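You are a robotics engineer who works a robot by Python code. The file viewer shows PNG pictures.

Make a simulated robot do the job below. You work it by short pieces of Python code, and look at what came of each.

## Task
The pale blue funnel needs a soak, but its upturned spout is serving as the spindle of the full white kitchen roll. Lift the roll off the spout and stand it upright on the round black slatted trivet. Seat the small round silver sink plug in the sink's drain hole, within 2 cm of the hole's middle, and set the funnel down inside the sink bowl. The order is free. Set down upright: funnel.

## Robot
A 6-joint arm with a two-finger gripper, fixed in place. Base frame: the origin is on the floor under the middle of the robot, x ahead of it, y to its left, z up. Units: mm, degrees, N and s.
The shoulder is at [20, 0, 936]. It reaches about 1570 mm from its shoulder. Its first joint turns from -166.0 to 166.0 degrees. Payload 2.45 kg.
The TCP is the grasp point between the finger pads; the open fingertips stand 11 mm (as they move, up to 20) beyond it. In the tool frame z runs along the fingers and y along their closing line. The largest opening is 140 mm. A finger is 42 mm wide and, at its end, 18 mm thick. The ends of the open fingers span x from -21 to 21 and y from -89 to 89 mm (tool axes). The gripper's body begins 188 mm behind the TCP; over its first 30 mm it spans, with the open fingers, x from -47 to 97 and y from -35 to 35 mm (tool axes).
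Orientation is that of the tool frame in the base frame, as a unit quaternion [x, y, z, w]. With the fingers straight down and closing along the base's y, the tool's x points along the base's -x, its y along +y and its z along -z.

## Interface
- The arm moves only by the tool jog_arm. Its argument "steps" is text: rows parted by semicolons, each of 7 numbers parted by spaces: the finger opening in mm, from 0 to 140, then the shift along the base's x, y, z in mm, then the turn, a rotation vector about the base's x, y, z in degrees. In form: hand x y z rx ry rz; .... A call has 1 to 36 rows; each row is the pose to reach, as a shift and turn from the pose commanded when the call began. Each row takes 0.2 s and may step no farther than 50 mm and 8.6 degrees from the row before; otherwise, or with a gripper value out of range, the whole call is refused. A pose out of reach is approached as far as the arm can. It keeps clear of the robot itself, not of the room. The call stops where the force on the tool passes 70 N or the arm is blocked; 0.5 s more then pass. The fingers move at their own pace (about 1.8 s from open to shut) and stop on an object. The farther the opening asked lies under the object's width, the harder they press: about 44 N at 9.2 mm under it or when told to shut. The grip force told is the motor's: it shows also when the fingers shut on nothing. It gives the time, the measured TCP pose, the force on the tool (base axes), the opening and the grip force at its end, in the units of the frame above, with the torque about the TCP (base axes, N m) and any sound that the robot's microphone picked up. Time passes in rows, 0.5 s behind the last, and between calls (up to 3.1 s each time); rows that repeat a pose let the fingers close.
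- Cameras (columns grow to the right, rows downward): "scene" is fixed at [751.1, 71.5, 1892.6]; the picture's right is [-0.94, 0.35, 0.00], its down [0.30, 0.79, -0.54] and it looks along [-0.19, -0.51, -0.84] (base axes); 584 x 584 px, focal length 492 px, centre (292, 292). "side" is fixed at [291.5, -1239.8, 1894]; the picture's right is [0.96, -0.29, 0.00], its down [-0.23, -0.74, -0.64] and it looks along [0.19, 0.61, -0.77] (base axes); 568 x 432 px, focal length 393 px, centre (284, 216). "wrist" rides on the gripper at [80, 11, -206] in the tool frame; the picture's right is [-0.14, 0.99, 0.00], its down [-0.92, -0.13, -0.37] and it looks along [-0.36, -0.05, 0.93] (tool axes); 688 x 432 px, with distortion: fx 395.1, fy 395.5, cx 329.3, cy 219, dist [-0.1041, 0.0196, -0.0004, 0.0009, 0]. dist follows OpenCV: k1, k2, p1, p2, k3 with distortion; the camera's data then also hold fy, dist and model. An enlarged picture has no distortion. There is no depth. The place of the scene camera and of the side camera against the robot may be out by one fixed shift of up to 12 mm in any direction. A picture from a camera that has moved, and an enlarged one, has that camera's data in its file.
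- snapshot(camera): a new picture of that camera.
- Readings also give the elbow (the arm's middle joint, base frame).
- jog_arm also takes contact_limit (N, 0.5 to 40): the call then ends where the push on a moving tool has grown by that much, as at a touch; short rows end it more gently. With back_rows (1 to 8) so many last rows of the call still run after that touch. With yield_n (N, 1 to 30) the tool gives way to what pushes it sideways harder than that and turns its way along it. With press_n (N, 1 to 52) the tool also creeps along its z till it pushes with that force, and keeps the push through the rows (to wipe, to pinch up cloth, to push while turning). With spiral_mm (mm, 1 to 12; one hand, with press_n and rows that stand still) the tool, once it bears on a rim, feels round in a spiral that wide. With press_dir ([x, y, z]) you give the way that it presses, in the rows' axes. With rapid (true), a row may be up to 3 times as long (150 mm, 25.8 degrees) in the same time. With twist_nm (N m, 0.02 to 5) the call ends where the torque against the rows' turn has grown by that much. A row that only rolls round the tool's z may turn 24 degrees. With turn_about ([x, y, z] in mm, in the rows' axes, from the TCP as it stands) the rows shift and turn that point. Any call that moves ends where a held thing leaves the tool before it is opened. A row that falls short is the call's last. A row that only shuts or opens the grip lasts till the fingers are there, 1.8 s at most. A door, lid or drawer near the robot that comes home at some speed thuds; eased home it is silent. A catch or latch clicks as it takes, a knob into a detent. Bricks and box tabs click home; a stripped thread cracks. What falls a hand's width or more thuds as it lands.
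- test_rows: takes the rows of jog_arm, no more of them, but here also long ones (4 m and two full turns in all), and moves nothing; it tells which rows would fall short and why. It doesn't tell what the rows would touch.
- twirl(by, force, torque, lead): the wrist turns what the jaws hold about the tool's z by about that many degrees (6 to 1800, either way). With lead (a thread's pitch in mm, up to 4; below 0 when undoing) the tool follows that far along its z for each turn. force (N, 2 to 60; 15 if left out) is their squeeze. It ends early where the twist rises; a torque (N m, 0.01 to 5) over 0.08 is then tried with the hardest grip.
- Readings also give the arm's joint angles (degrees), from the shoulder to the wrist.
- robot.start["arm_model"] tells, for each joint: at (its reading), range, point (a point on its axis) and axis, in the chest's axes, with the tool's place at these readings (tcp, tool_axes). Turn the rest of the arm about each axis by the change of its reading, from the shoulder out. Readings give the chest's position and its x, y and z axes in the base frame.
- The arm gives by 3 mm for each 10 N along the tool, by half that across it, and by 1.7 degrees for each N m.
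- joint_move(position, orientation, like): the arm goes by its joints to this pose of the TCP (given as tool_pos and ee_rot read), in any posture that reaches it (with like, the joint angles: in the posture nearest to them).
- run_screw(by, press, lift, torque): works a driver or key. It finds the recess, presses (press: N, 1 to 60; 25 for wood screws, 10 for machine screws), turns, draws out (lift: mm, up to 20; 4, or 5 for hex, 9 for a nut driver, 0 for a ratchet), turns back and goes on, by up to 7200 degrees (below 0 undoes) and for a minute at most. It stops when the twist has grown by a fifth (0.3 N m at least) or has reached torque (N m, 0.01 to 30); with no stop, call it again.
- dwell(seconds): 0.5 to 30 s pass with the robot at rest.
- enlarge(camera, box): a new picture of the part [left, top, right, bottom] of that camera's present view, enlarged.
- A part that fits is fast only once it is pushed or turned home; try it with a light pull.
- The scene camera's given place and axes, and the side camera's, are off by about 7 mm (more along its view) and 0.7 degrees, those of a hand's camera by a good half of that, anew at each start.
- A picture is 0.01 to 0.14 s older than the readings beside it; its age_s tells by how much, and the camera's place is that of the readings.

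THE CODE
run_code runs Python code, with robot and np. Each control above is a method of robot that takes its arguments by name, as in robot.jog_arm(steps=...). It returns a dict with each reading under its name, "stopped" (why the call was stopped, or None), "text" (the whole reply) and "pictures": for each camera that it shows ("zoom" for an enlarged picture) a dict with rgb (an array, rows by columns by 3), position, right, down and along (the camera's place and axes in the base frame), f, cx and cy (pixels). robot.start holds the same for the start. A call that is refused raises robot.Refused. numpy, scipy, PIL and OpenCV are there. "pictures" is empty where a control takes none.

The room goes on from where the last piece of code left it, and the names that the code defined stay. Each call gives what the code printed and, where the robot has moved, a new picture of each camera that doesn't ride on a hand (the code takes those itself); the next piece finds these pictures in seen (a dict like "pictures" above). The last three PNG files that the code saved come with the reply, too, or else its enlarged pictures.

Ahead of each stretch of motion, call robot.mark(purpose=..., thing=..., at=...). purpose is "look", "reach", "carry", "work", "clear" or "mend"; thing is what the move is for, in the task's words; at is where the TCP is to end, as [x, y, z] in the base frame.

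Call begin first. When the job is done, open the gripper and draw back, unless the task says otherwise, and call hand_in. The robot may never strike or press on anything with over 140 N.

Request:
begin()

```text
The code runs in /workdir/runs/start0.
time: 0.0
tool_pos: [60.1, -688.7, 1286.1]
ee_rot: [0.0, 1.0, 0.0, 0.0]
force: [-0.2, 0.2, 0.2]
ft_torque: [-0.01, 0.01, 0.01]
opening: 140.1
grasp_force: 0.1
joint angles: [86.6, 7.4, 0.0, 89.4, 0.0, 83.1, -86.6]
elbow: [27.6, -138.6, 1623.3]
chest position: [0.3, 0.4, 936.1]
chest axes: [[1.0, 0.0, 0.0], [0.0, 1.0, 0.0001], [0.0, -0.0001, 1.0]]
at 0 s; pictures: scene, side
```

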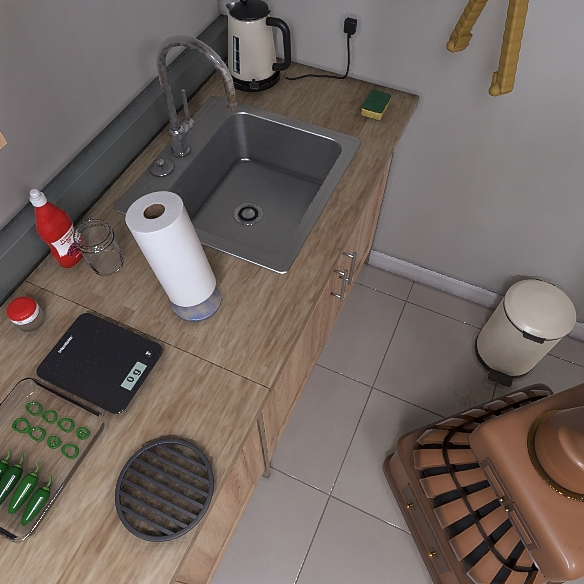

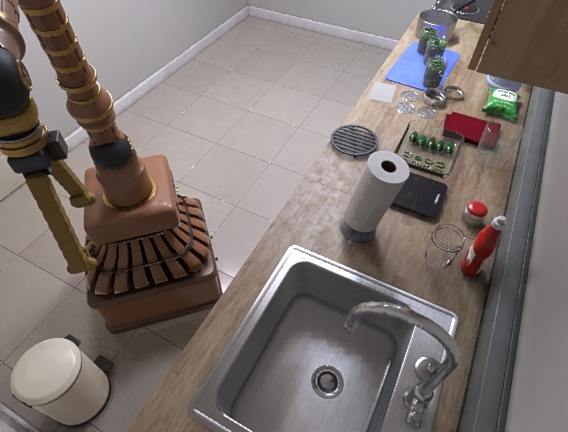

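```python
import numpy as np, cv2, json
from PIL import Image
print(robot.start.keys())
print(robot.start['arm_model'])
for k,v in robot.start['pictures'].items():
    print(k,{a:b for a,b in v.items() if a!='rgb'})
def save(p,name):
    Image.fromarray(p['rgb']).save(name)
z1=robot.enlarge(camera='scene',box=[100,170,260,330])['pictures']['zoom']
z2=robot.enlarge(camera='scene',box=[120,100,280,260])['pictures']['zoom']
z3=robot.enlarge(camera='side',box=[310,130,430,250])['pictures']['zoom']
save(z1,'a.png');save(z2,'b.png');save(z3,'c.png')
print({a:b for a,b in z1.items() if a!='rgb'},z1['rgb'].shape)
```

```text
dict_keys(['stopped', 'text', 'time', 'tool_pos', 'ee_rot', 'force', 'ft_torque', 'opening', 'grasp_force', 'joint angles', 'elbow', 'chest position', 'chest axes', 'pictures', 'arm_model'])
{'at': [86.62, 7.45, 0.0, 89.44, 0.0, 83.12, -86.62], 'range': [[-164.0, 164.0], [-84.0, 118.0], [0.0, 0.0], [2.0, 147.0], [-164.0, 164.0], [-115.0, 115.0], [-172.0, 172.0]], 'point': [[20.0, 0.0, -216.9], [20.0, 0.1, 0.3], [21.6, -27.1, 208.5], [28.1, -138.0, 688.1], [38.8, -318.2, 714.8], [60.7, -688.9, 670.0], [60.7, -688.9, 600.0]], 'axis': [[0.0, -0.0001, -1.0], [0.9983, 0.059, 0.0], [0.0, 0.0, 0.0], [0.9983, 0.059, 0.0], [0.0586, -0.9911, -0.1197], [0.9983, 0.059, 0.0], [0.0, 0.0, -1.0]], 'slides': [False, False, False, False, False, False, False], 'tcp': [60.7, -688.9, 350.0], 'tool_axes': [[-1.0, 0.0, 0.0], [0.0, 1.0, 0.0], [0.0, 0.0, -1.0]]}
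scene {'position': array([ 751.1,   71.5, 1892.6]), 'right': array([-0.9359,  0.3524,  0.    ]), 'down': array([ 0.2957,  0.7852, -0.5441]), 'along': array([-0.1917, -0.5092, -0.839 ]), 'f': 492.4, 'cx': 292.0, 'cy': 292.0, 'age_s': 0.074}
wrist {'position': array([ -18.7, -678.5, 1493.2]), 'right': array([ 0.1375,  0.9905, -0.0011]), 'down': array([ 0.9212, -0.1275,  0.3676]), 'along': array([ 0.364 , -0.0516, -0.9299]), 'f': 395.1, 'cx': 329.3, 'cy': 219.0, 'fy': 395.5, 'dist': array([-0.1041,  0.0196, -0.0004,  0.0009,  0.    ]), 'model': 'radial', 'age_s': 0.076}
side {'position': array([  291.5, -1239.8,  1894. ]), 'right': array([ 0.9559, -0.2936,  0.    ]), 'down': array([-0.2263, -0.7371, -0.6368]), 'along': array([ 0.1869,  0.6087, -0.771 ]), 'f': 392.7, 'cx': 284.0, 'cy': 216.0, 'age_s': 0.097}
{'position': array([ 751.1,   71.5, 1892.6]), 'right': array([-0.9359,  0.3524,  0.    ]), 'down': array([ 0.2957,  0.7852, -0.5441]), 'along': array([-0.1917, -0.5092, -0.839 ]), 'f': 1797.1, 'cx': 700.8, 'cy': 445.3, 'age_s': 0.074} (584, 584, 3)
at 0 s; pictures: a.png, b.png, c.png
```

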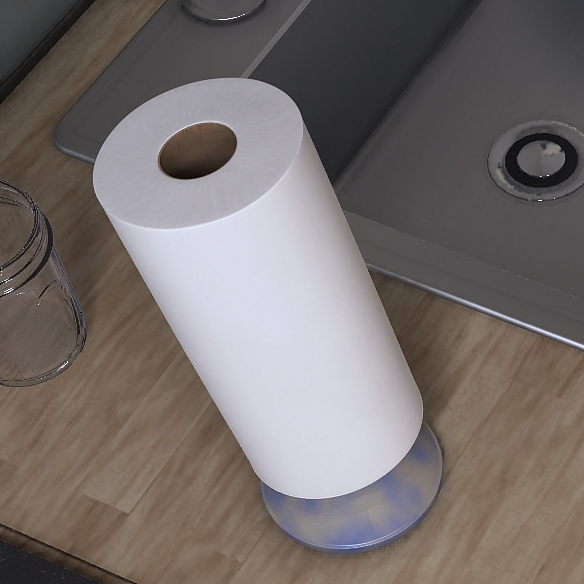

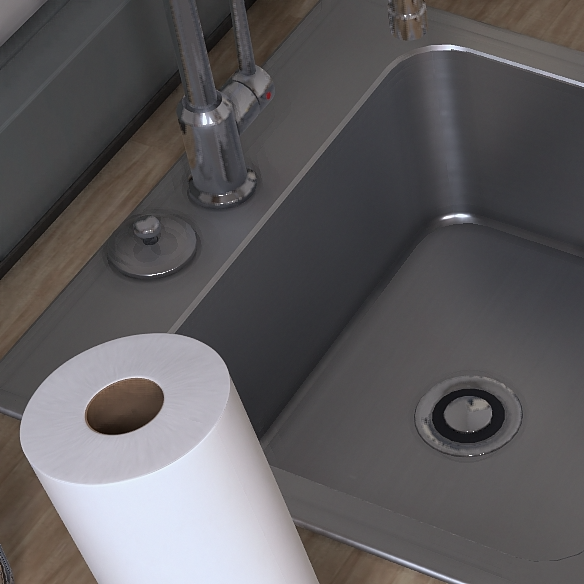

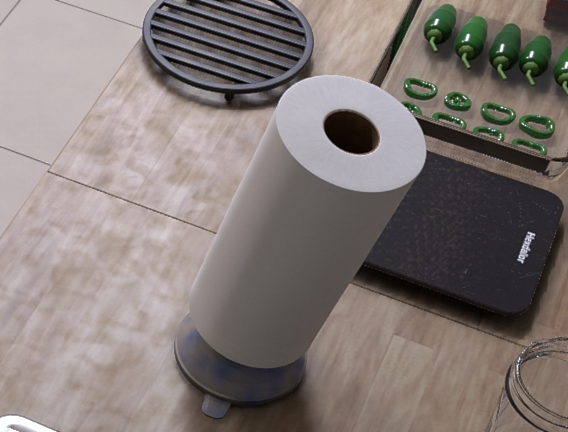

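```python
Z={}
def zoom(cam,box,name):
    p=robot.enlarge(camera=cam,box=box)['pictures']['zoom']; Z[name]=p; save(p,name+'.png'); return p
zoom('scene',[130,135,200,205],'sc_plug')
zoom('side',[385,340,475,430],'sd_plug')
zoom('side',[290,345,365,420],'sd_drain')
for k in Z: print(k,Z[k]['rgb'].shape,Z[k]['f'],Z[k]['cx'],Z[k]['cy'])
```

```text
sc_plug (584, 584, 3) 4107.7 1351.5 1309.8
sd_plug (432, 568, 3) 1884.9 -416.8 -595.2
sd_drain (432, 568, 3) 2261.9 33.4 -743.0
at 0 s; pictures: sc_plug.png, sd_plug.png, sd_drain.png
```

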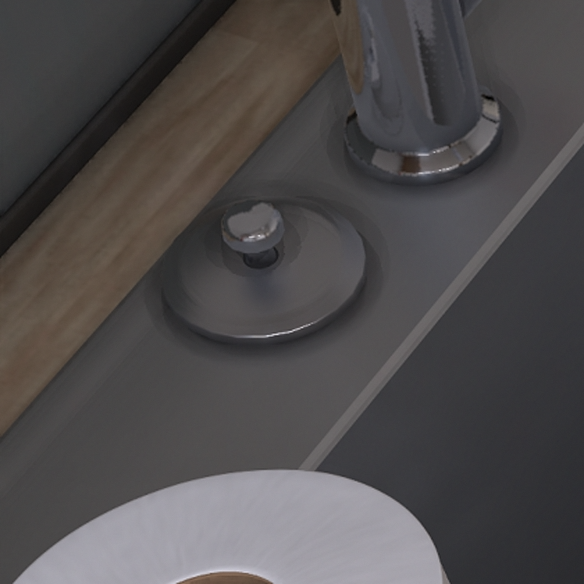

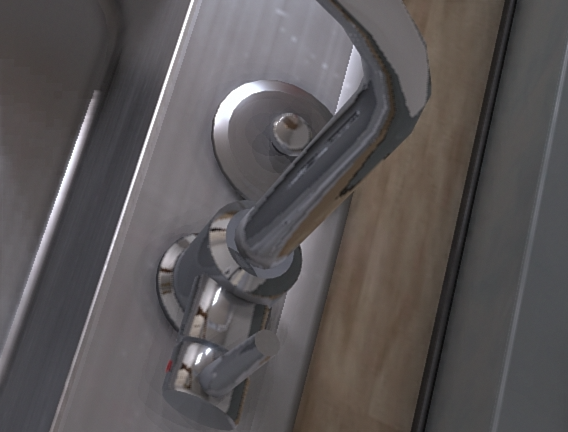

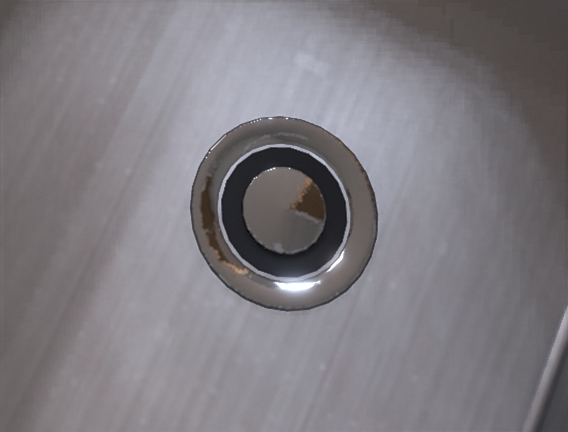

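```python
zoom('scene',[213,178,283,248],'sc_drain')
zoom('scene',[105,425,225,545],'sc_triv')
zoom('side',[318,110,390,170],'sd_triv')
```

```text
at 0 s; pictures: sc_drain.png, sc_triv.png, sd_triv.png
```

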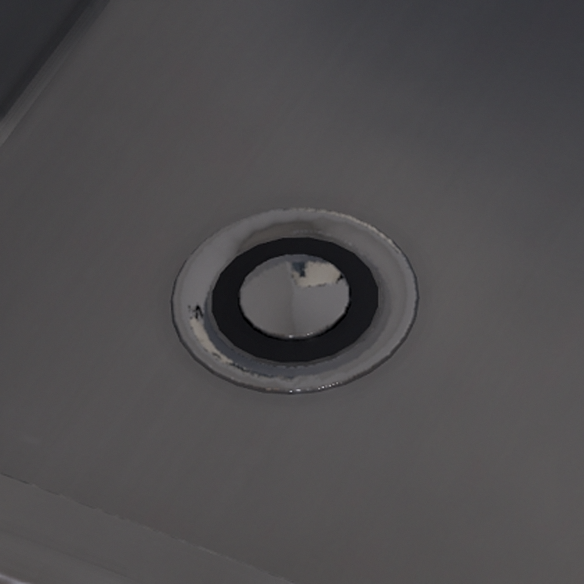

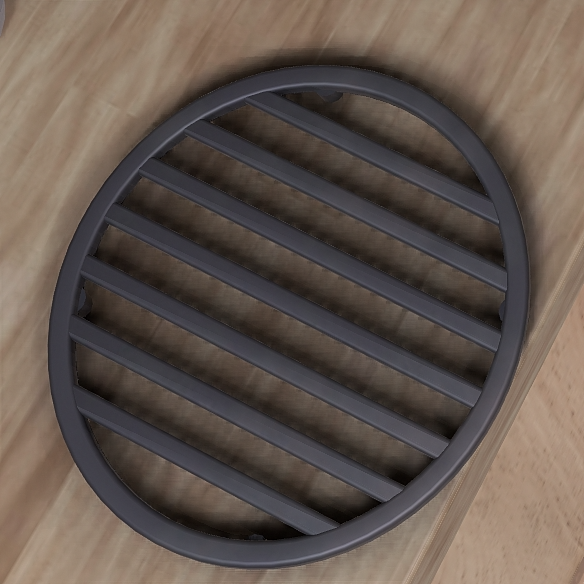

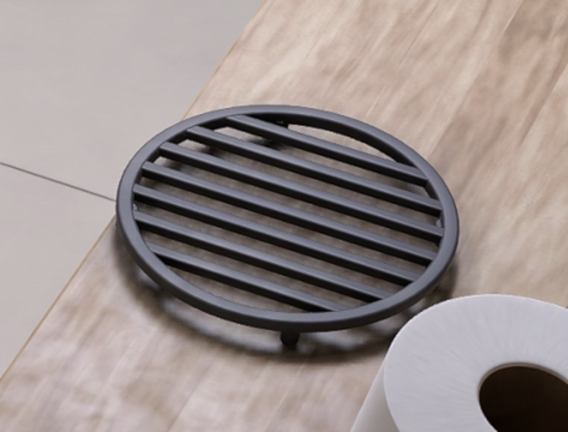

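```python
zoom('scene',[160,260,235,335],'sc_fun')
zoom('side',[322,195,392,260],'sd_fun')
w=robot.snapshot(camera='wrist')['pictures']['wrist']; save(w,'w.png')
```

```text
at 0 s; pictures: sc_fun.png, sd_fun.png, w.png
```

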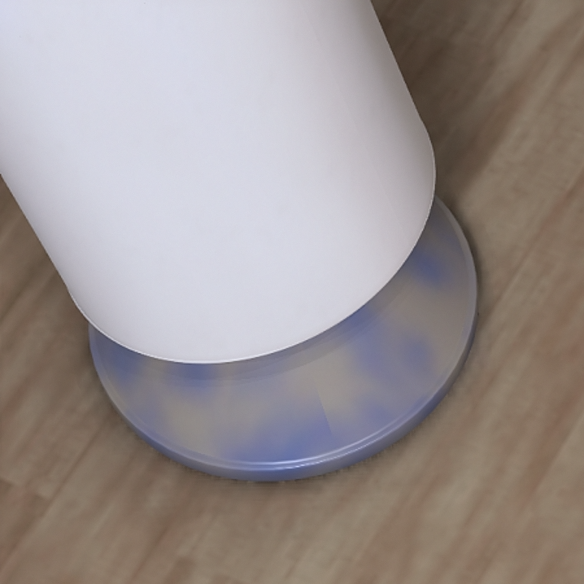

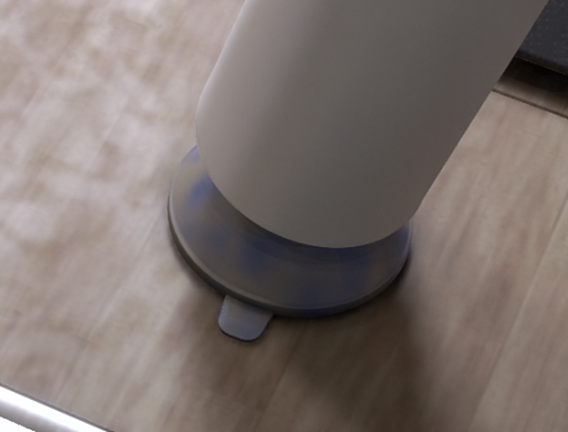

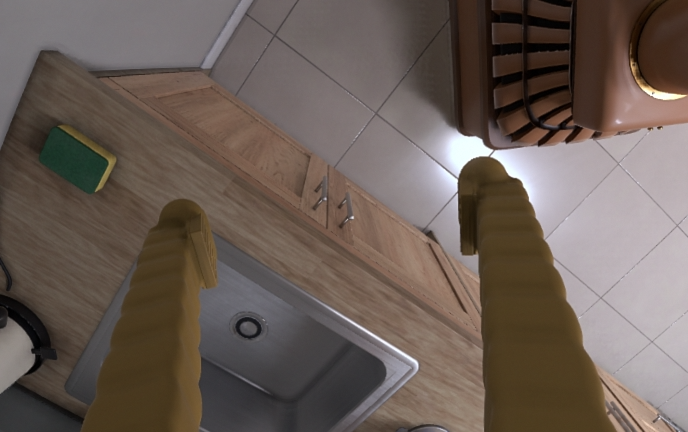

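```python
Z['z1']=z1;Z['z2']=z2;Z['z3']=z3;Z['w']=w
SC=robot.start['pictures']['scene'];SD=robot.start['pictures']['side']
def ray(p,u,v):
    if 'dist' in p and p.get('dist') is not None:
        K=np.array([[p['f'],0,p['cx']],[0,p.get('fy',p['f']),p['cy']],[0,0,1.]])
        x,y=cv2.undistortPoints(np.array([[[u,v]]],float),K,np.array(p['dist']))[0,0]
    else:
        x=(u-p['cx'])/p['f'];y=(v-p['cy'])/p['f']
    d=x*p['right']+y*p['down']+p['along']
    return np.array(p['position'],float),d/np.linalg.norm(d)
def tri(*obs):
    A=np.zeros((3,3));b=np.zeros(3);R=[]
    for p,u,v in obs:
        o,d=ray(p,u,v);M=np.eye(3)-np.outer(d,d);A+=M;b+=M@o;R.append((o,M))
    X=np.linalg.solve(A,b)
    return X.round(1),[round(float(np.linalg.norm(M@(X-o))),1) for o,M in R]
def onz(p,u,v,z):
    o,d=ray(p,u,v);return o+d*(z-o[2])/d[2]
def proj(p,X):
    X=np.atleast_2d(np.array(X,float))-p['position']
    x=X@p['right']/(X@p['along']);y=X@p['down']/(X@p['along'])
    if 'dist' in p and p.get('dist') is not None:
        k1,k2,p1,p2,k3=p['dist'];r2=x*x+y*y;s=1+k1*r2+k2*r2*r2+k3*r2**3
        x,y=x*s+2*p1*x*y+p2*(r2+2*x*x),y*s+p1*(r2+2*y*y)+2*p2*x*y
        return np.c_[x*p['f']+p['cx'],y*p['fy']+p['cy']]
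    return np.c_[x*p['f']+p['cx'],y*p['f']+p['cy']]
print('roll top',tri((z1,198,150.5),(z3,352,131.5)))
print('plug knob',tri((Z['sc_plug'],252,221),(Z['sd_plug'],292,131)))
print('drain',tri((Z['sc_drain'],295,299),(Z['sd_drain'],284.5,213)),tri((Z['sc_drain'],295,299),(Z['sd_drain'],284.5,213),(w,248,326)))
print('triv',tri((Z['sc_triv'],289,314),(Z['sd_triv'],288,213)))
print('sink corner',tri((SC,286,272),(SD,293,245)),tri((SC,286,272),(SD,293,245),(w,417,367)))
print('sink corner2',tri((SC,360,139),(SD,189,411)))
print('sink corner3',tri((SC,116,209),(SD,457,314)))
print('spout',tri((SC,232,108),(SD,350,328)))
print('cap red',tri((SC,22,308),(SD,477,208)))
print('ketchup',tri((SC,35,193),(SD,502,218)))
print('counter corner',tri((SC,419,95),(w,42,51)))
print('counter seam',tri((SC,271,388),(z3,49,172)))
print('sponge',tri((SC,376,100),(w,74,160)))
```

```text
roll top (array([ 769.2, -610.8, 1196.7]), [2.2, 2.2])
plug knob (array([  723.2, -1039.2,   941.1]), [1.2, 1.2])
drain (array([ 511.6, -946.6,  739.9]), [1.2, 1.2]) (array([ 512.4, -945.4,  741.5]), [0.6, 2.5, 2.1])
triv (array([ 902. , -188.9,  921.4]), [5.0, 5.0])
sink corner (array([ 521.2, -582.8,  912.9]), [0.8, 0.8]) (array([ 522.4, -585. ,  916. ]), [4.1, 1.2, 4.8])
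sink corner2 (array([ 149.5, -956.9,  914.8]), [0.9, 0.9])
sink corner3 (array([ 871.7, -929.7,  917.3]), [0.8, 0.8])
spout (array([ 522. , -956.2, 1119.8]), [0.5, 0.5])
cap red (array([1103.5, -654.9,  969.5]), [4.3, 4.3])
ketchup (array([ 994.7, -807.6, 1137.1]), [2.2, 2.2])
counter corner (array([ -106.2, -1072.9,   926.2]), [4.0, 4.0])
counter seam (array([ 652.6, -315.1,  907.9]), [0.4, 0.4])
sponge (array([   50.4, -1063.8,   951.4]), [1.0, 1.0])
at 0 s; pictures: none, as the robot has not moved
```

```python
from scipy.optimize import least_squares
def fitcirc(obs,x0,fixz=None):
    def res(x):
        z=x[2] if fixz is None else fixz
        r=[]
        for p,pts in obs:
            for u,v in pts:
                P=onz(p,u,v,z); r.append(np.hypot(P[0]-x[0],P[1]-x[1])-x[3])
        r.append(0 if fixz is None else x[2]-fixz)
        return r
    s=least_squares(res,x0); return s.x.round(1),round(float(np.sqrt(np.mean(s.fun**2))),2)
top_sc=[(93,175),(100,149),(135,107),(180,85),(230,78),(275,89),(303,127),(290,167),(250,203),(200,224),(160,228),(120,220),(100,203)]
top_sd=[(275,115),(290,86),(330,75),(380,86),(415,117),(426,150),(412,180),(370,192),(320,178),(285,147)]
print('top both',fitcirc([(z1,top_sc),(z3,top_sd)],[770,-610,1196,50]))
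print('top sc',fitcirc([(z1,top_sc)],[770,-610,1196,50],1196),'sd',fitcirc([(z3,top_sd)],[770,-610,1196,50],1196))
bot_sc=[(76,305),(100,334),(150,356),(210,363),(280,351),(350,316),(405,262),(430,210),(435,180)]
bot_sd=[(196,140),(205,172),(235,208),(280,236),(335,247),(380,241),(408,222)]
print('bot both',fitcirc([(Z['sc_fun'],bot_sc),(Z['sd_fun'],bot_sd)],[770,-610,960,50]))
fun_sc=[(90,340),(100,383),(135,430),(200,461),(270,468),(340,455),(410,418),(460,355),(476,290),(465,240),(440,200)]
fun_sd=[(169,205),(176,235),(205,275),(250,300),(300,309),(350,303),(390,282),(410,245),(180,168)]
print('fun both',fitcirc([(Z['sc_fun'],fun_sc),(Z['sd_fun'],fun_sd)],[770,-610,920,50]))
tr_sc=[(49,350),(62,260),(110,175),(200,100),(310,66),(400,79),(480,140),(523,230),(526,320),(495,410),(430,495),(340,550),(250,565),(160,545),(90,480),(58,410)]
tr_sd=[(116,205),(130,160),(180,121),(260,104),(340,113),(410,148),(452,195),(458,235),(430,285),(370,317),(300,327),(220,314),(160,280),(125,240)]
print('triv both',fitcirc([(Z['sc_triv'],tr_sc),(Z['sd_triv'],tr_sd)],[900,-190,930,90]))
for z in (920,930,940): print(z,fitcirc([(Z['sc_triv'],tr_sc)],[900,-190,930,90],z),fitcirc([(Z['sd_triv'],tr_sd)],[900,-190,930,90],z))
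pl_sc=[(164,285),(175,245),(205,213),(290,199),(340,218),(365,258),(350,297),(310,325),(255,337),(200,328),(173,307)]
pl_sd=[(212,130),(222,99),(245,84),(270,80),(300,89),(330,111),(218,160),(238,190)]
print('plug',fitcirc([(Z['sc_plug'],pl_sc),(Z['sd_plug'],pl_sd)],[723,-1039,920,35]))
kn_sc=[(222,228),(228,210),(255,201),(278,210),(283,226)]
kn_sd=[(273,131),(279,117),(292,113),(306,120),(311,134),(303,149),(290,152),(278,145)]
print('knob',fitcirc([(Z['sc_plug'],kn_sc),(Z['sd_plug'],kn_sd)],[723,-1039,940,10]))
dr_sc=[(171,305),(190,256),(240,220),(305,207),(370,222),(410,260),(419,295),(400,343),(350,381),(290,393),(220,377),(182,342)]
dr_sd=[(191,205),(205,155),(240,124),(280,116),(330,132),(366,170),(378,218),(364,268),(330,299),(290,310),(240,296),(204,257)]
print('drain',fitcirc([(Z['sc_drain'],dr_sc),(Z['sd_drain'],dr_sd)],[512,-946,740,45]))
di_sc=[(211,303),(235,258),(300,237),(360,255),(378,295),(355,340),(290,362),(232,344)]
di_sd=[(220,208),(240,160),(283,145),(328,165),(348,213),(330,260),(287,279),(240,260)]
print('drain inner',fitcirc([(Z['sc_drain'],di_sc),(Z['sd_drain'],di_sd)],[512,-946,740,45]))
print('tab',onz(Z['sd_fun'],238,338,912),onz(Z['sd_fun'],220,328,912),onz(Z['sd_fun'],255,340,912),onz(Z['sd_fun'],227,297,912),onz(Z['sd_fun'],272,316,912))
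```

```text
top both (array([ 768.8, -610.9, 1196.8,   54.2]), 4.3)
top sc (array([ 771.9, -612.6, 1196. ,   52.2]), 2.8) sd (array([ 766.2, -609.1, 1196. ,   56.4]), 3.35)
bot both (array([ 746.1, -586.2,  971.2,   57.4]), 2.16)
fun both (array([ 742.3, -580.1,  917. ,   57.8]), 2.34)
triv both (array([ 900. , -192.3,  924.7,   90.9]), 3.96)
920 (array([ 905.6, -195.3,  920. ,   91.1]), 0.43) (array([ 897.4, -185.2,  920. ,   91.1]), 0.69)
930 (array([ 904. , -192.6,  930. ,   90.2]), 0.42) (array([ 891.1, -196. ,  930. ,   90.2]), 0.69)
940 (array([ 902.4, -189.8,  940. ,   89.2]), 0.42) (array([ 884.9, -206.9,  940. ,   89.3]), 0.68)
plug (array([  723.7, -1040.9,   920.1,    34.2]), 1.18)
knob (array([  723. , -1039.9,   940.6,     9.9]), 1.09)
drain (array([ 511.6, -945.7,  741.4,   45.9]), 0.91)
drain inner (array([ 511.6, -945.8,  741.1,   31.4]), 1.05)
tab [ 687.64932007 -636.68121932  912.        ] [ 681.9502725  -629.05125493  912.        ] [ 694.66328008 -640.00722946  912.        ] [ 691.97064195 -613.67715063  912.        ] [ 707.58492076 -629.82285139  912.        ]
at 0 s; pictures: none, as the robot has not moved
```

```python
def unit(v): v=np.array(v,float); return v/np.linalg.norm(v)
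def onplane(p,u,v,c,n):
    o,d=ray(p,u,v);return o+d*((c-o)@n)/(d@n)
def circ3(c,n,r,N=100):
    a=unit(np.cross(n,[0,1,0.1]));b=np.cross(n,a);t=np.linspace(0,2*np.pi,N)
    return c+r*(np.outer(np.cos(t),a)+np.outer(np.sin(t),b))
def shifted(p,s):
    q=dict(p);q['position']=p['position']+s;return q
def rollres(x):
    c=x[:3];n=unit([x[3],x[4],1]);r=x[5];L=x[6];s=x[7:10]
    R=[]
    for p,pts,cc,sg in [(z1,top_sc,c,1),(z3,top_sd,c,-1),(Z['sc_fun'],bot_sc,c-n*L,1),(Z['sd_fun'],bot_sd,c-n*L,-1)]:
        for u,v in pts: R.append(np.linalg.norm(onplane(shifted(p,sg*s),u,v,cc,n)-cc)-r)
    return np.r_[R,s*0.1]
s=least_squares(rollres,[769,-611,1196,.1,-.1,54,230,0,0,0]);print(s.x.round(3),np.sqrt(np.mean(s.fun**2)))
x=s.x;n=unit([x[3],x[4],1]);print(n,np.degrees(np.arccos(n[2])),'bottom',x[:3]-n*x[6])
for z in (910,915,920,925): print(z,fitcirc([(Z['sc_fun'],fun_sc)],[742,-580,930,60],z),fitcirc([(Z['sd_fun'],fun_sd)],[742,-580,930,60],z))
def over(p,curves,name,scale=1):
    im=p['rgb'].copy()
    if scale!=1: im=cv2.resize(im,None,fx=scale,fy=scale,interpolation=cv2.INTER_CUBIC)
    for C in curves:
        uv=(proj(p,C)+0.5)*scale-0.5
        cv2.polylines(im,[np.round(uv*16).astype(np.int32)],False,(255,0,0),1,cv2.LINE_AA,4)
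    Image.fromarray(im).save(name)
cs=[circ3(x[:3],n,x[5]),circ3(x[:3]-n*x[6],n,x[5]),circ3(x[:3],n,20)]
over(shifted(z1,x[7:10]),cs,'a.png');over(shifted(z3,-x[7:10]),cs,'b.png')
zoom('side',[330,250,568,432],'sd_tap');
```

```text
[ 7.685980e+02 -6.098030e+02  1.198728e+03  1.100000e-01 -1.260000e-01
  5.556100e+01  2.316220e+02 -2.909000e+00 -7.670000e-01 -1.603000e+00] 0.5279696660477671
[ 0.10889668 -0.12417709  0.98626648] 9.506636743590873 bottom [ 743.37499154 -581.04131219  970.28704122]
910 (array([ 744.7, -586.6,  910. ,   58.4]), 0.39) (array([ 741.6, -575. ,  910. ,   57.7]), 0.43)
915 (array([ 744.8, -583.2,  915. ,   58.1]), 0.39) (array([ 739.4, -578.4,  915. ,   57.4]), 0.43)
920 (array([ 744.8, -579.9,  920. ,   57.8]), 0.39) (array([ 737.1, -581.8,  920. ,   57.1]), 0.43)
925 (array([ 744.8, -576.5,  925. ,   57.5]), 0.39) (array([ 734.8, -585.2,  925. ,   56.8]), 0.43)
at 0 s; pictures: a.png, b.png, sd_tap.png
```

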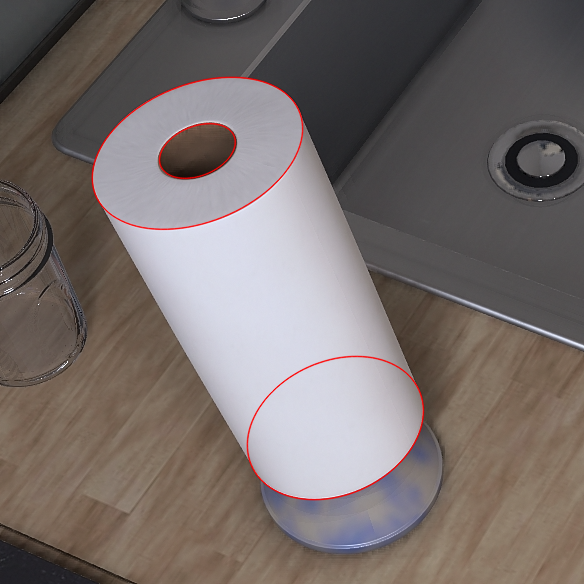

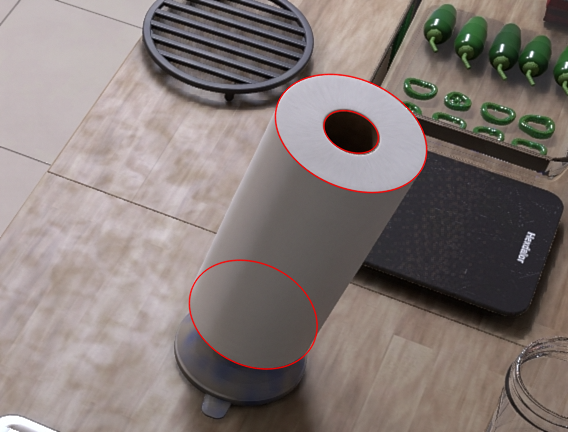

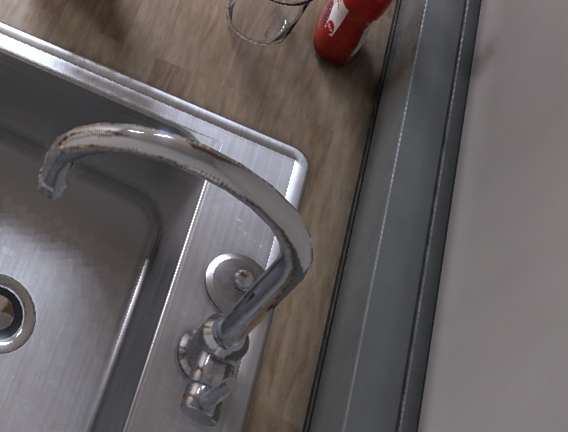

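```python
ROLL_TOP=x[:3].copy();ROLL_N=n.copy();ROLL_L=x[6]
zoom('side',[0,60,200,290],'sd_grip')
zoom('scene',[420,0,560,140],'sc_grip')
zoom('side',[380,0,568,200],'sd_cab')
for k in ['sd_grip','sc_grip','sd_cab']: print(k,Z[k]['rgb'].shape,Z[k]['f'],Z[k]['cx'],Z[k]['cy'])
```

```text
sd_grip (432, 568, 3) 737.6 533.4 293.0
sc_grip (584, 584, 3) 2053.9 -533.9 1218.1
sd_cab (432, 568, 3) 848.2 -45.4 466.6
at 0 s; pictures: sd_grip.png, sc_grip.png, sd_cab.png
```

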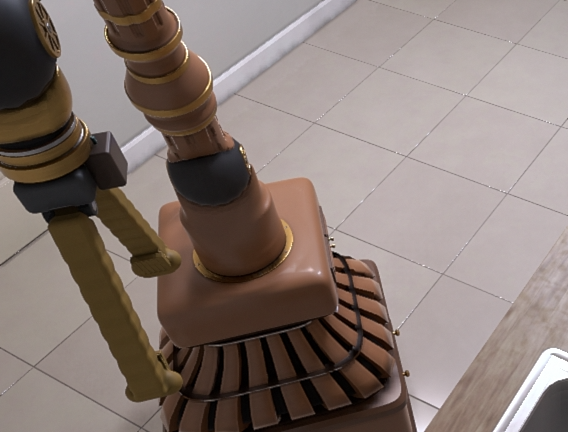

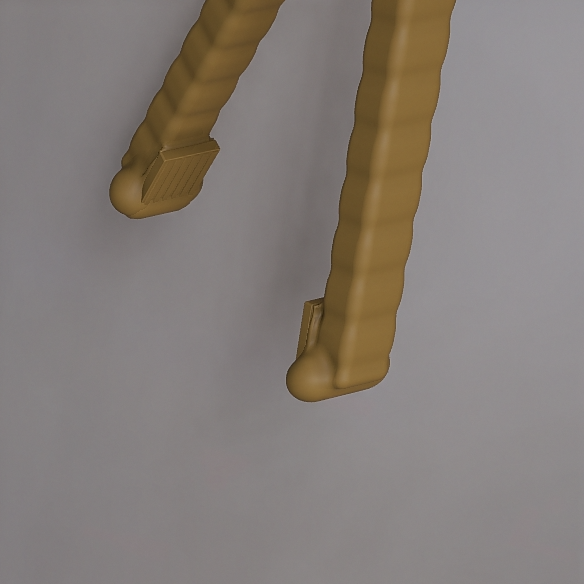

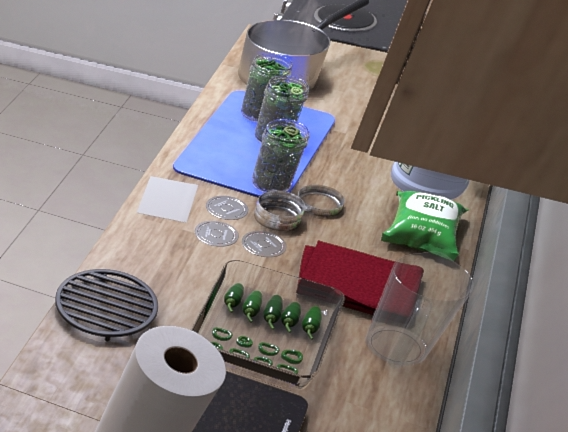

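```python
def sd(P): P=np.array(P,float); return np.array([(P[0]+P[1])/2**.5,(P[0]-P[1])/2**.5,P[2]]).round(1)
def xy(s,d,z): return np.array([(s+d)/2**.5,(s-d)/2**.5,z])
T0=np.array(robot.start['tool_pos'])
for uv in [(163,153),(219,148),(143,204),(197,196)]:
    print((onplane(Z['sc_grip'],*uv,T0+[0,-70,0],np.array([0,1.,0]))-T0).round(1))
for uv in [(183,222),(203,215),(204,289),(216,283)]:
    print('w',(onplane(w,*uv,T0+[0,-70,0],np.array([0,1.,0]))-T0).round(1))
for uv in [(459,193),(473,195),(461,254),(476,252)]:
    print('w',(onplane(w,*uv,T0+[0,70,0],np.array([0,1.,0]))-T0).round(1))
X=tri((SC,7,141),(Z['sd_cab'],352,150));print('cab',X,sd(X[0]))
X=tri((Z['sc_plug'],423,135),(Z['sd_plug'],215,287));print('tapbase',X,sd(X[0]))
X=tri((SC,183,41),(Z['sd_tap'],200,160));print('tap top',X,sd(X[0]))
X=tri((SC,183,91),(Z['sd_plug'],266,343));print('lever',X,sd(X[0]))
X=tri((SC,94,234),(SD,449,238));print('jar',X,sd(X[0]))
zoom('scene',[110,20,380,290],'sc_sink')
zoom('side',[180,230,470,432],'sd_sink')
zoom('wrist',[140,150,540,400],'w_f');
```

```text
[  0.6 -70.   26.3]
[-33.7 -70.   22.1]
[  3.9 -70.    0. ]
[-29.2 -70.   -2.6]
w [-18.5 -70.   32.3]
w [-11.7 -70.    5.1]
w [ 20.1 -70.   31.1]
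w [ 27.  -70.   13.5]
w [-5.8 70.   7.2]
w [-12.2  70.   29.7]
w [30.  70.   9.1]
w [16.3 70.  34. ]
cab (array([ 926.9, -584.4, 1427.4]), [3.8, 3.8]) [ 242.2 1068.7 1427.4]
tapbase (array([  658.5, -1088.9,   917.5]), [0.3, 0.3]) [-304.3 1235.6  917.5]
tap top (array([  595.1, -1024.9,  1265.9]), [6.2, 6.2]) [-303.9 1145.5 1265.9]
lever (array([  610.4, -1137.5,  1070.7]), [0.6, 0.6]) [-372.7 1236.  1070.7]
jar (array([ 916.5, -760.6, 1023.1]), [2.9, 2.9]) [ 110.2 1185.9 1023.1]
at 0 s; pictures: sc_sink.png, sd_sink.png, w_f.png
```

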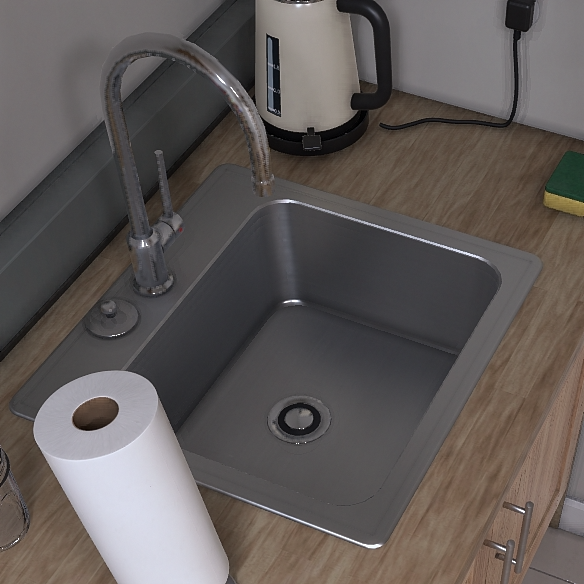

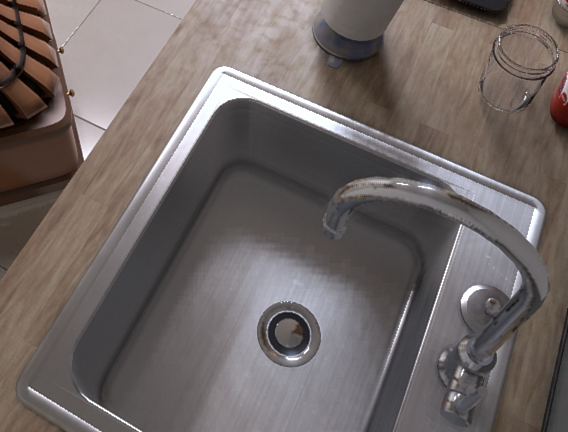

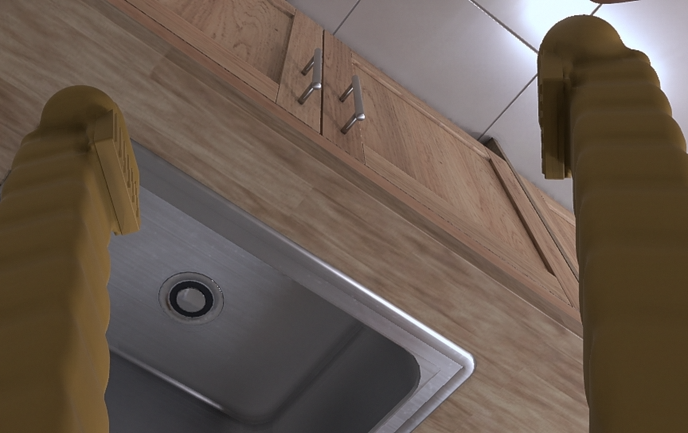

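```python
from scipy.spatial.transform import Rotation as Rot, Slerp
from scipy.interpolate import CubicSpline, PchipInterpolator
p=Z['sd_tap']
print('counter back',[sd(onz(p,u,v,910)) for u,v in [(382,75),(345,250),(305,425)]])
print('counter back sc',[sd(onz(Z['sc_plug'],u,v,910)) for u,v in [(0,258),(120,120),(235,0)]])
print('upstand lines at z=1010',[sd(onz(p,u,v,1010)) for u,v in [(425,10),(360,330),(470,10),(425,200),(480,10),(420,400)]])
p=Z['sd_sink']
print('bowl rim sd',[sd(onz(p,u,v,913)) for u,v in [(215,110),(150,215),(82,340),(260,101),(330,130),(460,226),(400,420),(100,412)]])
print('bowl floor sd',[sd(onz(p,u,v,741)) for u,v in [(222,180),(170,270),(110,370),(260,172),(330,197),(418,270),(385,380)]])
p=Z['sc_sink']
print('bowl rim sc',[sd(onz(p,u,v,913)) for u,v in [(300,202),(470,252),(495,295),(385,480),(330,504),(200,455),(245,215),(140,350)]])
print('bowl floor sc',[sd(onz(p,u,v,741)) for u,v in [(310,310),(455,357),(275,315),(180,430)]])
AM=robot.start['arm_model']
def fk(q,full=False):
    pts=np.array(AM['point'],float);ax=np.array(AM['axis'],float);tcp=np.array(AM['tcp'],float);R=np.array(AM['tool_axes'],float).T
    for i in range(6,-1,-1):
        if i==2: continue
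        r=Rot.from_rotvec(unit(ax[i])*np.radians(q[i]-AM['at'][i])).as_matrix()
        tcp=pts[i]+r@(tcp-pts[i]);R=r@R
        for j in range(i+1,7): pts[j]=pts[i]+r@(pts[j]-pts[i]);ax[j]=r@ax[j]
    off=np.array([0,0,936.1])
    return (tcp+off,R,pts+off,ax) if full else (tcp+off,R)
def ik(P,R,q0):
    def f(x):
        q=np.insert(x,2,0);t,r=fk(q);return np.r_[t-P,500*Rot.from_matrix(r@R.T).as_rotvec()]
    s=least_squares(f,np.delete(q0,2));return np.insert(s.x,2,0)
def leanR(az,th):
    # az: base-frame azimuth of the side the wrist leans to; camera on the other (upper) side
    L=np.array([np.cos(np.radians(az)),np.sin(np.radians(az)),0]);t=np.radians(th);U=np.array([0,0,1.])
    z=-np.cos(t)*U-np.sin(t)*L;x=-np.cos(t)*L+np.sin(t)*U
    return np.c_[x,np.cross(z,x),z]
q0=np.array(AM['at'])
RP=leanR(60,20)
for P in [xy(-224,1247,945),xy(-307,1030,770)]:
    q=ik(P,RP,q0);t,r,pts,ax=fk(q,True);print(q.round(1),'elbow',sd(pts[3]),'wrist',sd(pts[5]),'ax',sd(ax[5]*10),'cam',sd(P+RP@[97,11,-206]))
```

```text
counter back [array([ 107.8, 1334.8,  910. ]), array([-130.1, 1336.9,  910. ]), array([-318.4, 1336.1,  910. ])]
counter back sc [array([-198.5, 1341.2,  910. ]), array([-273.9, 1342.7,  910. ]), array([-344.3, 1340.6,  910. ])]
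upstand lines at z=1010 [array([ 139.3, 1337.8, 1010. ]), array([-253.1, 1337.3, 1010. ]), array([ 163.3, 1383.1, 1010. ]), array([ -97.4, 1371. , 1010. ]), array([ 168.7, 1393.2, 1010. ]), array([-288.1, 1393.7, 1010. ])]
bowl rim sd [array([-119.7,  809.9,  913. ]), array([-308.7,  808.6,  913. ]), array([-487.3,  817.6,  913. ]), array([-73.9, 862.4, 913. ]), array([-71.3, 974.4, 913. ]), array([-127.5, 1184. ,  913. ]), array([-389.9, 1189. ,  913. ]), array([-544.1,  880.3,  913. ])]
bowl floor sd [array([-137.2,  834.1,  741. ]), array([-307.6,  832.4,  741. ]), array([-470.5,  828.1,  741. ]), array([-94.9, 883. , 741. ]), array([ -82.2, 1002.1,  741. ]), array([-131.2, 1165.2,  741. ]), array([-302.4, 1172.9,  741. ])]
bowl rim sc [array([-542.8, 1137.3,  913. ]), array([-543.8,  874.8,  913. ]), array([-477.8,  812. ,  913. ]), array([-130.8,  814.5,  913. ]), array([-72.4, 857.6, 913. ]), array([ -74.3, 1031.4,  913. ]), array([-485. , 1195.3,  913. ]), array([-194.6, 1189.3,  913. ])]
bowl floor sc [array([-513.9, 1119.4,  741. ]), array([-513.3,  875.5,  741. ]), array([-481.7, 1163.7,  741. ]), array([-218. , 1177.4,  741. ])]
[  51.3   68.2    0.    16.9  -18.6   87.5 -111.7] elbow [ -58.9  677.9 1151.3] wrist [-118.3 1218.7 1245.7] ax [ 9.4  1.3 -3.2] cam [-246.8 1241.7 1171.8]
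[  57.3   47.6    0.    80.7  -25.4   45.2 -100.3] elbow [-102.9  550.4 1373.3] wrist [-201.3 1001.7 1070.7] ax [ 9.4 -0.7 -3.4] cam [-329.8 1024.7  996.8]
at 0 s; pictures: none, as the robot has not moved
```

```python
# tap centre line in plane s=-305
es=np.array([1,1,0])/2**.5;ed=np.array([1,-1,0])/2**.5
p=Z['sc_sink']
tap=np.array([onplane(p,u,v,es*-305,es) for u,v in [(153,280),(143,235),(128,180),(113,110),(114,65),(140,45),(180,48),(220,76),(250,122),(261,160),(264,188)]])
print([sd(t) for t in tap])
tt=np.linspace(0,len(tap)-1,120);TAP=np.c_[[np.interp(tt,np.arange(len(tap)),tap[:,i]) for i in range(3)]].T
def boxd(Pl,lo,hi): return np.linalg.norm(np.maximum(np.maximum(np.array(lo)-Pl,Pl-np.array(hi)),0),axis=1).min()
def segd(Pts,a,b):
    t=np.clip((Pts-a)@(b-a)/((b-a)@(b-a)),0,1);return np.linalg.norm(Pts-(a+np.outer(t,b-a)),axis=1).min()
def clear(P,R,op=45,q=None):
    Pl=(TAP-P)@R;rad=np.where(TAP[:,2]<1030,22,13)
    q=ik(P,R,q0 if q is None else q);t,r,pts,ax=fk(q,True)
    h=max(op/2+18,36)
    out=dict(fing=min(boxd(Pl[rad>15],[-21,-h,-188],[21,h,20])-22,boxd(Pl,[-21,-h,-188],[21,h,20])-13),body=boxd(Pl,[-47,-40,-235],[100,40,-188])-13,
      wrist=segd(TAP,P-R[:,2]*230,P-R[:,2]*320)-13-55,hous=segd(TAP,pts[5]-ax[5]*20,pts[5]+ax[5]*20)-13-62,fore=segd(TAP,pts[5],pts[3])-13-55,reach=np.linalg.norm(t-P))
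    return {k:round(float(v)) for k,v in out.items()},q.round(0)
for az,th in [(70,22),(80,22),(90,22),(80,25),(100,22)]:
    print(az,th)
    for P in [xy(-224,1247,945),xy(-205,1235,1020),xy(-307,1030,770)]: print('  ',*clear(P,leanR(az,th)))
```

```text
[array([-305. , 1235. ,  923.6]), array([-305. , 1233.6,  997.1]), array([-305. , 1236.3, 1077.4]), array([-305. , 1233.6, 1170.5]), array([-305. , 1217.3, 1228.1]), array([-305. , 1176.7, 1260.3]), array([-305. , 1126.1, 1269.1]), array([-305. , 1081.6, 1249.6]), array([-305. , 1051.7, 1204.9]), array([-305. , 1043.5, 1160.9]), array([-305. , 1044. , 1124.7])]
70 22
   {'fing': 20, 'body': 33, 'wrist': 93, 'hous': 96, 'fore': 122, 'reach': 0} [  51.   61.    0.   32.  -19.   75. -118.]
   {'fing': 41, 'body': 50, 'wrist': 110, 'hous': 125, 'fore': 148, 'reach': 0} [  50.   59.    0.   29.  -19.   81. -119.]
   {'fing': 164, 'body': 86, 'wrist': 70, 'hous': 44, 'fore': 70, 'reach': 0} [  57.   46.    0.   84.  -28.   39. -107.]
80 22
   {'fing': 14, 'body': 27, 'wrist': 88, 'hous': 85, 'fore': 112, 'reach': 0} [  52.   58.    0.   39.  -17.   69. -127.]
   {'fing': 35, 'body': 46, 'wrist': 103, 'hous': 114, 'fore': 137, 'reach': 0} [  51.   56.    0.   36.  -17.   74. -128.]
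   {'fing': 169, 'body': 86, 'wrist': 72, 'hous': 48, 'fore': 72, 'reach': 0} [  58.   45.    0.   87.  -26.   34. -118.]
90 22
   {'fing': 11, 'body': 24, 'wrist': 82, 'hous': 72, 'fore': 99, 'reach': 0} [  53.   56.    0.   44.  -15.   63. -138.]
   {'fing': 31, 'body': 43, 'wrist': 95, 'hous': 100, 'fore': 124, 'reach': 0} [  52.   54.    0.   41.  -14.   68. -138.]
   {'fing': 169, 'body': 86, 'wrist': 73, 'hous': 53, 'fore': 73, 'reach': 0} [  59.   44.    0.   88.  -22.   30. -131.]
80 25
   {'fing': 14, 'body': 38, 'wrist': 98, 'hous': 99, 'fore': 125, 'reach': 0} [  51.   57.    0.   43.  -21.   65. -125.]
   {'fing': 35, 'body': 55, 'wrist': 113, 'hous': 124, 'fore': 148, 'reach': 0} [  50.   54.    0.   40.  -20.   70. -126.]
   {'fing': 175, 'body': 88, 'wrist': 88, 'hous': 64, 'fore': 88, 'reach': 0} [  58.   45.    0.   88.  -32.   32. -112.]
100 22
   {'fing': 12, 'body': 23, 'wrist': 75, 'hous': 57, 'fore': 84, 'reach': 0} [  53.   55.    0.   47.  -11.   59. -149.]
   {'fing': 29, 'body': 43, 'wrist': 84, 'hous': 83, 'fore': 108, 'reach': 0} [  53.   52.    0.   44.  -11.   64. -150.]
   {'fing': 170, 'body': 87, 'wrist': 75, 'hous': 59, 'fore': 75, 'reach': 0} [  60.   44.    0.   90.  -16.   27. -147.]
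at 0 s; pictures: none, as the robot has not moved
```

```python
CMD={'P':np.array(robot.start['tool_pos'],float),'R':Rot.from_quat(robot.start['ee_rot']).as_matrix(),'op':140.}
LAST={'r':robot.start}
def plan(wps,v=42,w=7.0,ramp=3,n=None,oprange=(0,1)):
    Ps=[CMD['P']]+[np.array(a[0],float) for a in wps]
    Rs=[CMD['R']];ops=[CMD['op']]
    for a in wps:
        Rs.append(a[1] if len(a)>1 and a[1] is not None else Rs[-1]);ops.append(a[2] if len(a)>2 and a[2] is not None else ops[-1])
    rv=np.array([Rot.from_matrix(R@Rs[0].T).as_rotvec() for R in Rs]);Ps=np.array(Ps)
    seg=np.maximum(np.linalg.norm(np.diff(Ps,axis=0),axis=1)/v,np.degrees(np.linalg.norm(np.diff(rv,axis=0),axis=1))/w)+1e-3
    u=np.r_[0,np.cumsum(seg)]
    f=PchipInterpolator(u,np.c_[Ps@es,Ps@ed,Ps[:,2],rv,ops])
    uu=np.linspace(0,u[-1],800);F=f(uu)
    c=np.r_[0,np.cumsum(np.maximum(np.linalg.norm(np.diff(F[:,:3],axis=0),axis=1)/v,np.degrees(np.linalg.norm(np.diff(F[:,3:6],axis=0),axis=1))/w)+1e-9)]
    N=n or max(2,int(np.ceil(c[-1]+ramp)))
    k=np.arange(N)+.5;sp=np.minimum(1,np.minimum(k,N-k)/max(ramp,.5));sp=np.cumsum(sp)/sp.sum()
    G=f(np.interp(sp*c[-1],c,uu))
    return [(xy(*g[:3]),g[3:6],g[6]) for g in G]
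def rows(pl): return '; '.join('%.1f %.2f %.2f %.2f %.3f %.3f %.3f'%(np.clip(o,0,140),*(P-CMD['P']),*np.degrees(rv)) for P,rv,o in pl)
def meas(r=None):
    r=r or LAST['r'];return np.array(r['tool_pos'],float),Rot.from_quat(r['ee_rot']).as_matrix()
def run(pl,**kw):
    r=robot.jog_arm(steps=rows(pl),**kw);LAST['r']=r
    if r['stopped']:
        CMD['P'],CMD['R']=meas(r);CMD['op']=pl[-1][2]
    else:
        CMD['P']=pl[-1][0];CMD['R']=Rot.from_rotvec(pl[-1][1]).as_matrix()@CMD['R'];CMD['op']=pl[-1][2]
    P,R=meas(r)
    print('stopped',r['stopped'],'| tcp',P,'sd',sd(P),'err',(P-CMD['P']).round(1),np.degrees(Rot.from_matrix(R@CMD['R'].T).as_rotvec()).round(2),'| F',r['force'],'T',r['ft_torque'],'| op',r['opening'],r['grasp_force'],'| q',r['joint angles'],'t',r['time'])
    if r['stopped'] or 'sound' in r['text'].lower(): print(r['text'])
    return r
def check(pl):
    q=np.array(LAST['r']['joint angles'],float)
    for P,rv,o in pl:
        c,q=clear(P,Rot.from_rotvec(rv).as_matrix()@CMD['R'],o,q);print(sd(P),round(o),c,q)
RP=leanR(72,22)
H=xy(-208,1238,1015)
pl=plan([(xy(-215,960,1140),leanR(50,15),70),(H,RP,46)])
check(pl);print(len(pl));print(robot.test_rows(steps=rows(pl))['text'])
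```

```text
[-440.   534.5 1284.8] 139 {'fing': 466, 'body': 531, 'wrist': 549, 'hous': 577, 'fore': 597, 'reach': 0} [ 86.   7.   0.  90.  -0.  83. -87.]
[-426.7  549.7 1280.7] 136 {'fing': 445, 'body': 511, 'wrist': 530, 'hous': 558, 'fore': 578, 'reach': 0} [ 84.   8.   0.  90.  -1.  83. -87.]
[-404.8  575.2 1273.6] 130 {'fing': 410, 'body': 479, 'wrist': 499, 'hous': 527, 'fore': 546, 'reach': 0} [ 81.   8.   0.  90.  -2.  82. -87.]
[-379.3  606.3 1264.6] 124 {'fing': 370, 'body': 443, 'wrist': 462, 'hous': 492, 'fore': 510, 'reach': 0} [ 77.   9.   0.  90.  -3.  81. -87.]
[-354.7  637.9 1255. ] 118 {'fing': 332, 'body': 408, 'wrist': 426, 'hous': 459, 'fore': 475, 'reach': 0} [ 74.  10.   0.  89.  -5.  80. -88.]
[-331.2  670.1 1244.8] 112 {'fing': 295, 'body': 376, 'wrist': 392, 'hous': 427, 'fore': 441, 'reach': 0} [ 70.  12.   0.  88.  -6.  79. -88.]
[-309.   703.1 1234. ] 106 {'fing': 260, 'body': 346, 'wrist': 359, 'hous': 397, 'fore': 409, 'reach': 0} [ 67.  13.   0.  87.  -7.  79. -89.]
[-288.4  736.9 1222.5] 101 {'fing': 227, 'body': 318, 'wrist': 327, 'hous': 368, 'fore': 379, 'reach': 0} [ 64.  15.   0.  86.  -8.  78. -89.]
[-269.5  771.5 1210.5] 95 {'fing': 196, 'body': 293, 'wrist': 296, 'hous': 342, 'fore': 350, 'reach': 0} [ 62.  17.   0.  84. -10.  77. -91.]
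[-252.8  806.9 1197.8] 90 {'fing': 167, 'body': 264, 'wrist': 266, 'hous': 316, 'fore': 323, 'reach': 0} [ 60.  20.   0.  83. -11.  77. -92.]
[-238.6  843.2 1184.5] 85 {'fing': 135, 'body': 232, 'wrist': 238, 'hous': 289, 'fore': 297, 'reach': 0} [ 58.  22.   0.  80. -12.  76. -94.]
[-227.3  880.3 1170.6] 80 {'fing': 105, 'body': 196, 'wrist': 211, 'hous': 263, 'fore': 273, 'reach': 0} [ 56.  25.   0.  77. -13.  76. -95.]
[-219.4  918.1 1156.2] 75 {'fing': 80, 'body': 158, 'wrist': 185, 'hous': 238, 'fore': 250, 'reach': 0} [ 55.  28.   0.  74. -14.  76. -98.]
[-215.2  956.3 1141.4] 70 {'fing': 63, 'body': 123, 'wrist': 161, 'hous': 215, 'fore': 228, 'reach': 0} [  54.   31.    0.   71.  -15.   75. -100.]
[-213.5  994.5 1126.2] 66 {'fing': 60, 'body': 95, 'wrist': 138, 'hous': 192, 'fore': 207, 'reach': 0} [  53.   34.    0.   67.  -16.   75. -103.]
[-212.  1032.5 1110.3] 62 {'fing': 60, 'body': 75, 'wrist': 121, 'hous': 173, 'fore': 189, 'reach': 0} [  53.   37.    0.   63.  -17.   75. -105.]
[-210.7 1070.2 1093.8] 59 {'fing': 56, 'body': 63, 'wrist': 109, 'hous': 156, 'fore': 174, 'reach': 0} [  52.   40.    0.   59.  -17.   75. -108.]
[-209.7 1107.8 1076.8] 55 {'fing': 63, 'body': 49, 'wrist': 103, 'hous': 141, 'fore': 161, 'reach': 0} [  52.   44.    0.   54.  -18.   75. -111.]
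[-208.9 1145.1 1059.5] 52 {'fing': 76, 'body': 41, 'wrist': 101, 'hous': 130, 'fore': 151, 'reach': 0} [  51.   48.    0.   49.  -18.   75. -113.]
[-208.3 1182.3 1041.9] 50 {'fing': 61, 'body': 44, 'wrist': 104, 'hous': 123, 'fore': 146, 'reach': 0} [  51.   52.    0.   43.  -19.   76. -116.]
[-208.1 1213.3 1027. ] 48 {'fing': 48, 'body': 46, 'wrist': 106, 'hous': 121, 'fore': 144, 'reach': 0} [  51.   56.    0.   36.  -19.   78. -119.]
[-208.  1231.8 1018. ] 46 {'fing': 39, 'body': 46, 'wrist': 106, 'hous': 119, 'fore': 143, 'reach': 0} [  51.   58.    0.   31.  -19.   79. -120.]
[-208. 1238. 1015.] 46 {'fing': 36, 'body': 46, 'wrist': 106, 'hous': 119, 'fore': 142, 'reach': 0} [  51.   59.    0.   30.  -19.   79. -121.]
23
every row is in reach
at 0 s; pictures: scene, side
```

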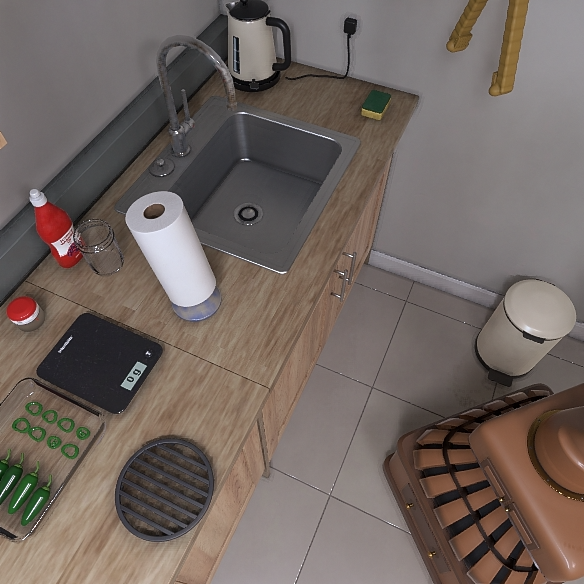

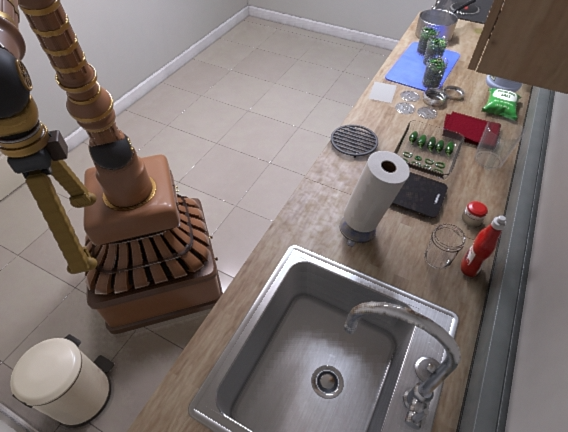

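```python
robot.mark(purpose='reach',thing='sink plug',at=[723,-1040,950])
r=run(pl)
w1=robot.snapshot(camera='wrist')['pictures']['wrist'];save(w1,'w.png')
print(proj(w1,[723,-1040,941]))
uv=proj(w1,[723,-1040,930])[0]
zoom('wrist',[int(uv[0]-96),int(uv[1]-60),int(uv[0]+96),int(uv[1]+60)],'w1_plug');
```

```text
stopped None | tcp [  731.8 -1023.5  1015.5] sd [-206.3 1241.2 1015.5] err [ 3.5 -1.   0.5] [ 0.3   0.   -0.08] | F [0.2, -0.4, -0.2] T [-0.03, 0.04, -0.02] | op 46.9 0.1 | q [50.6, 60.1, 0.0, 27.7, -18.5, 80.7, -121.4] t 5.0
[[333.94153914 194.58305224]]
at 5 s; pictures: scene, side, w.png, w1_plug.png
```

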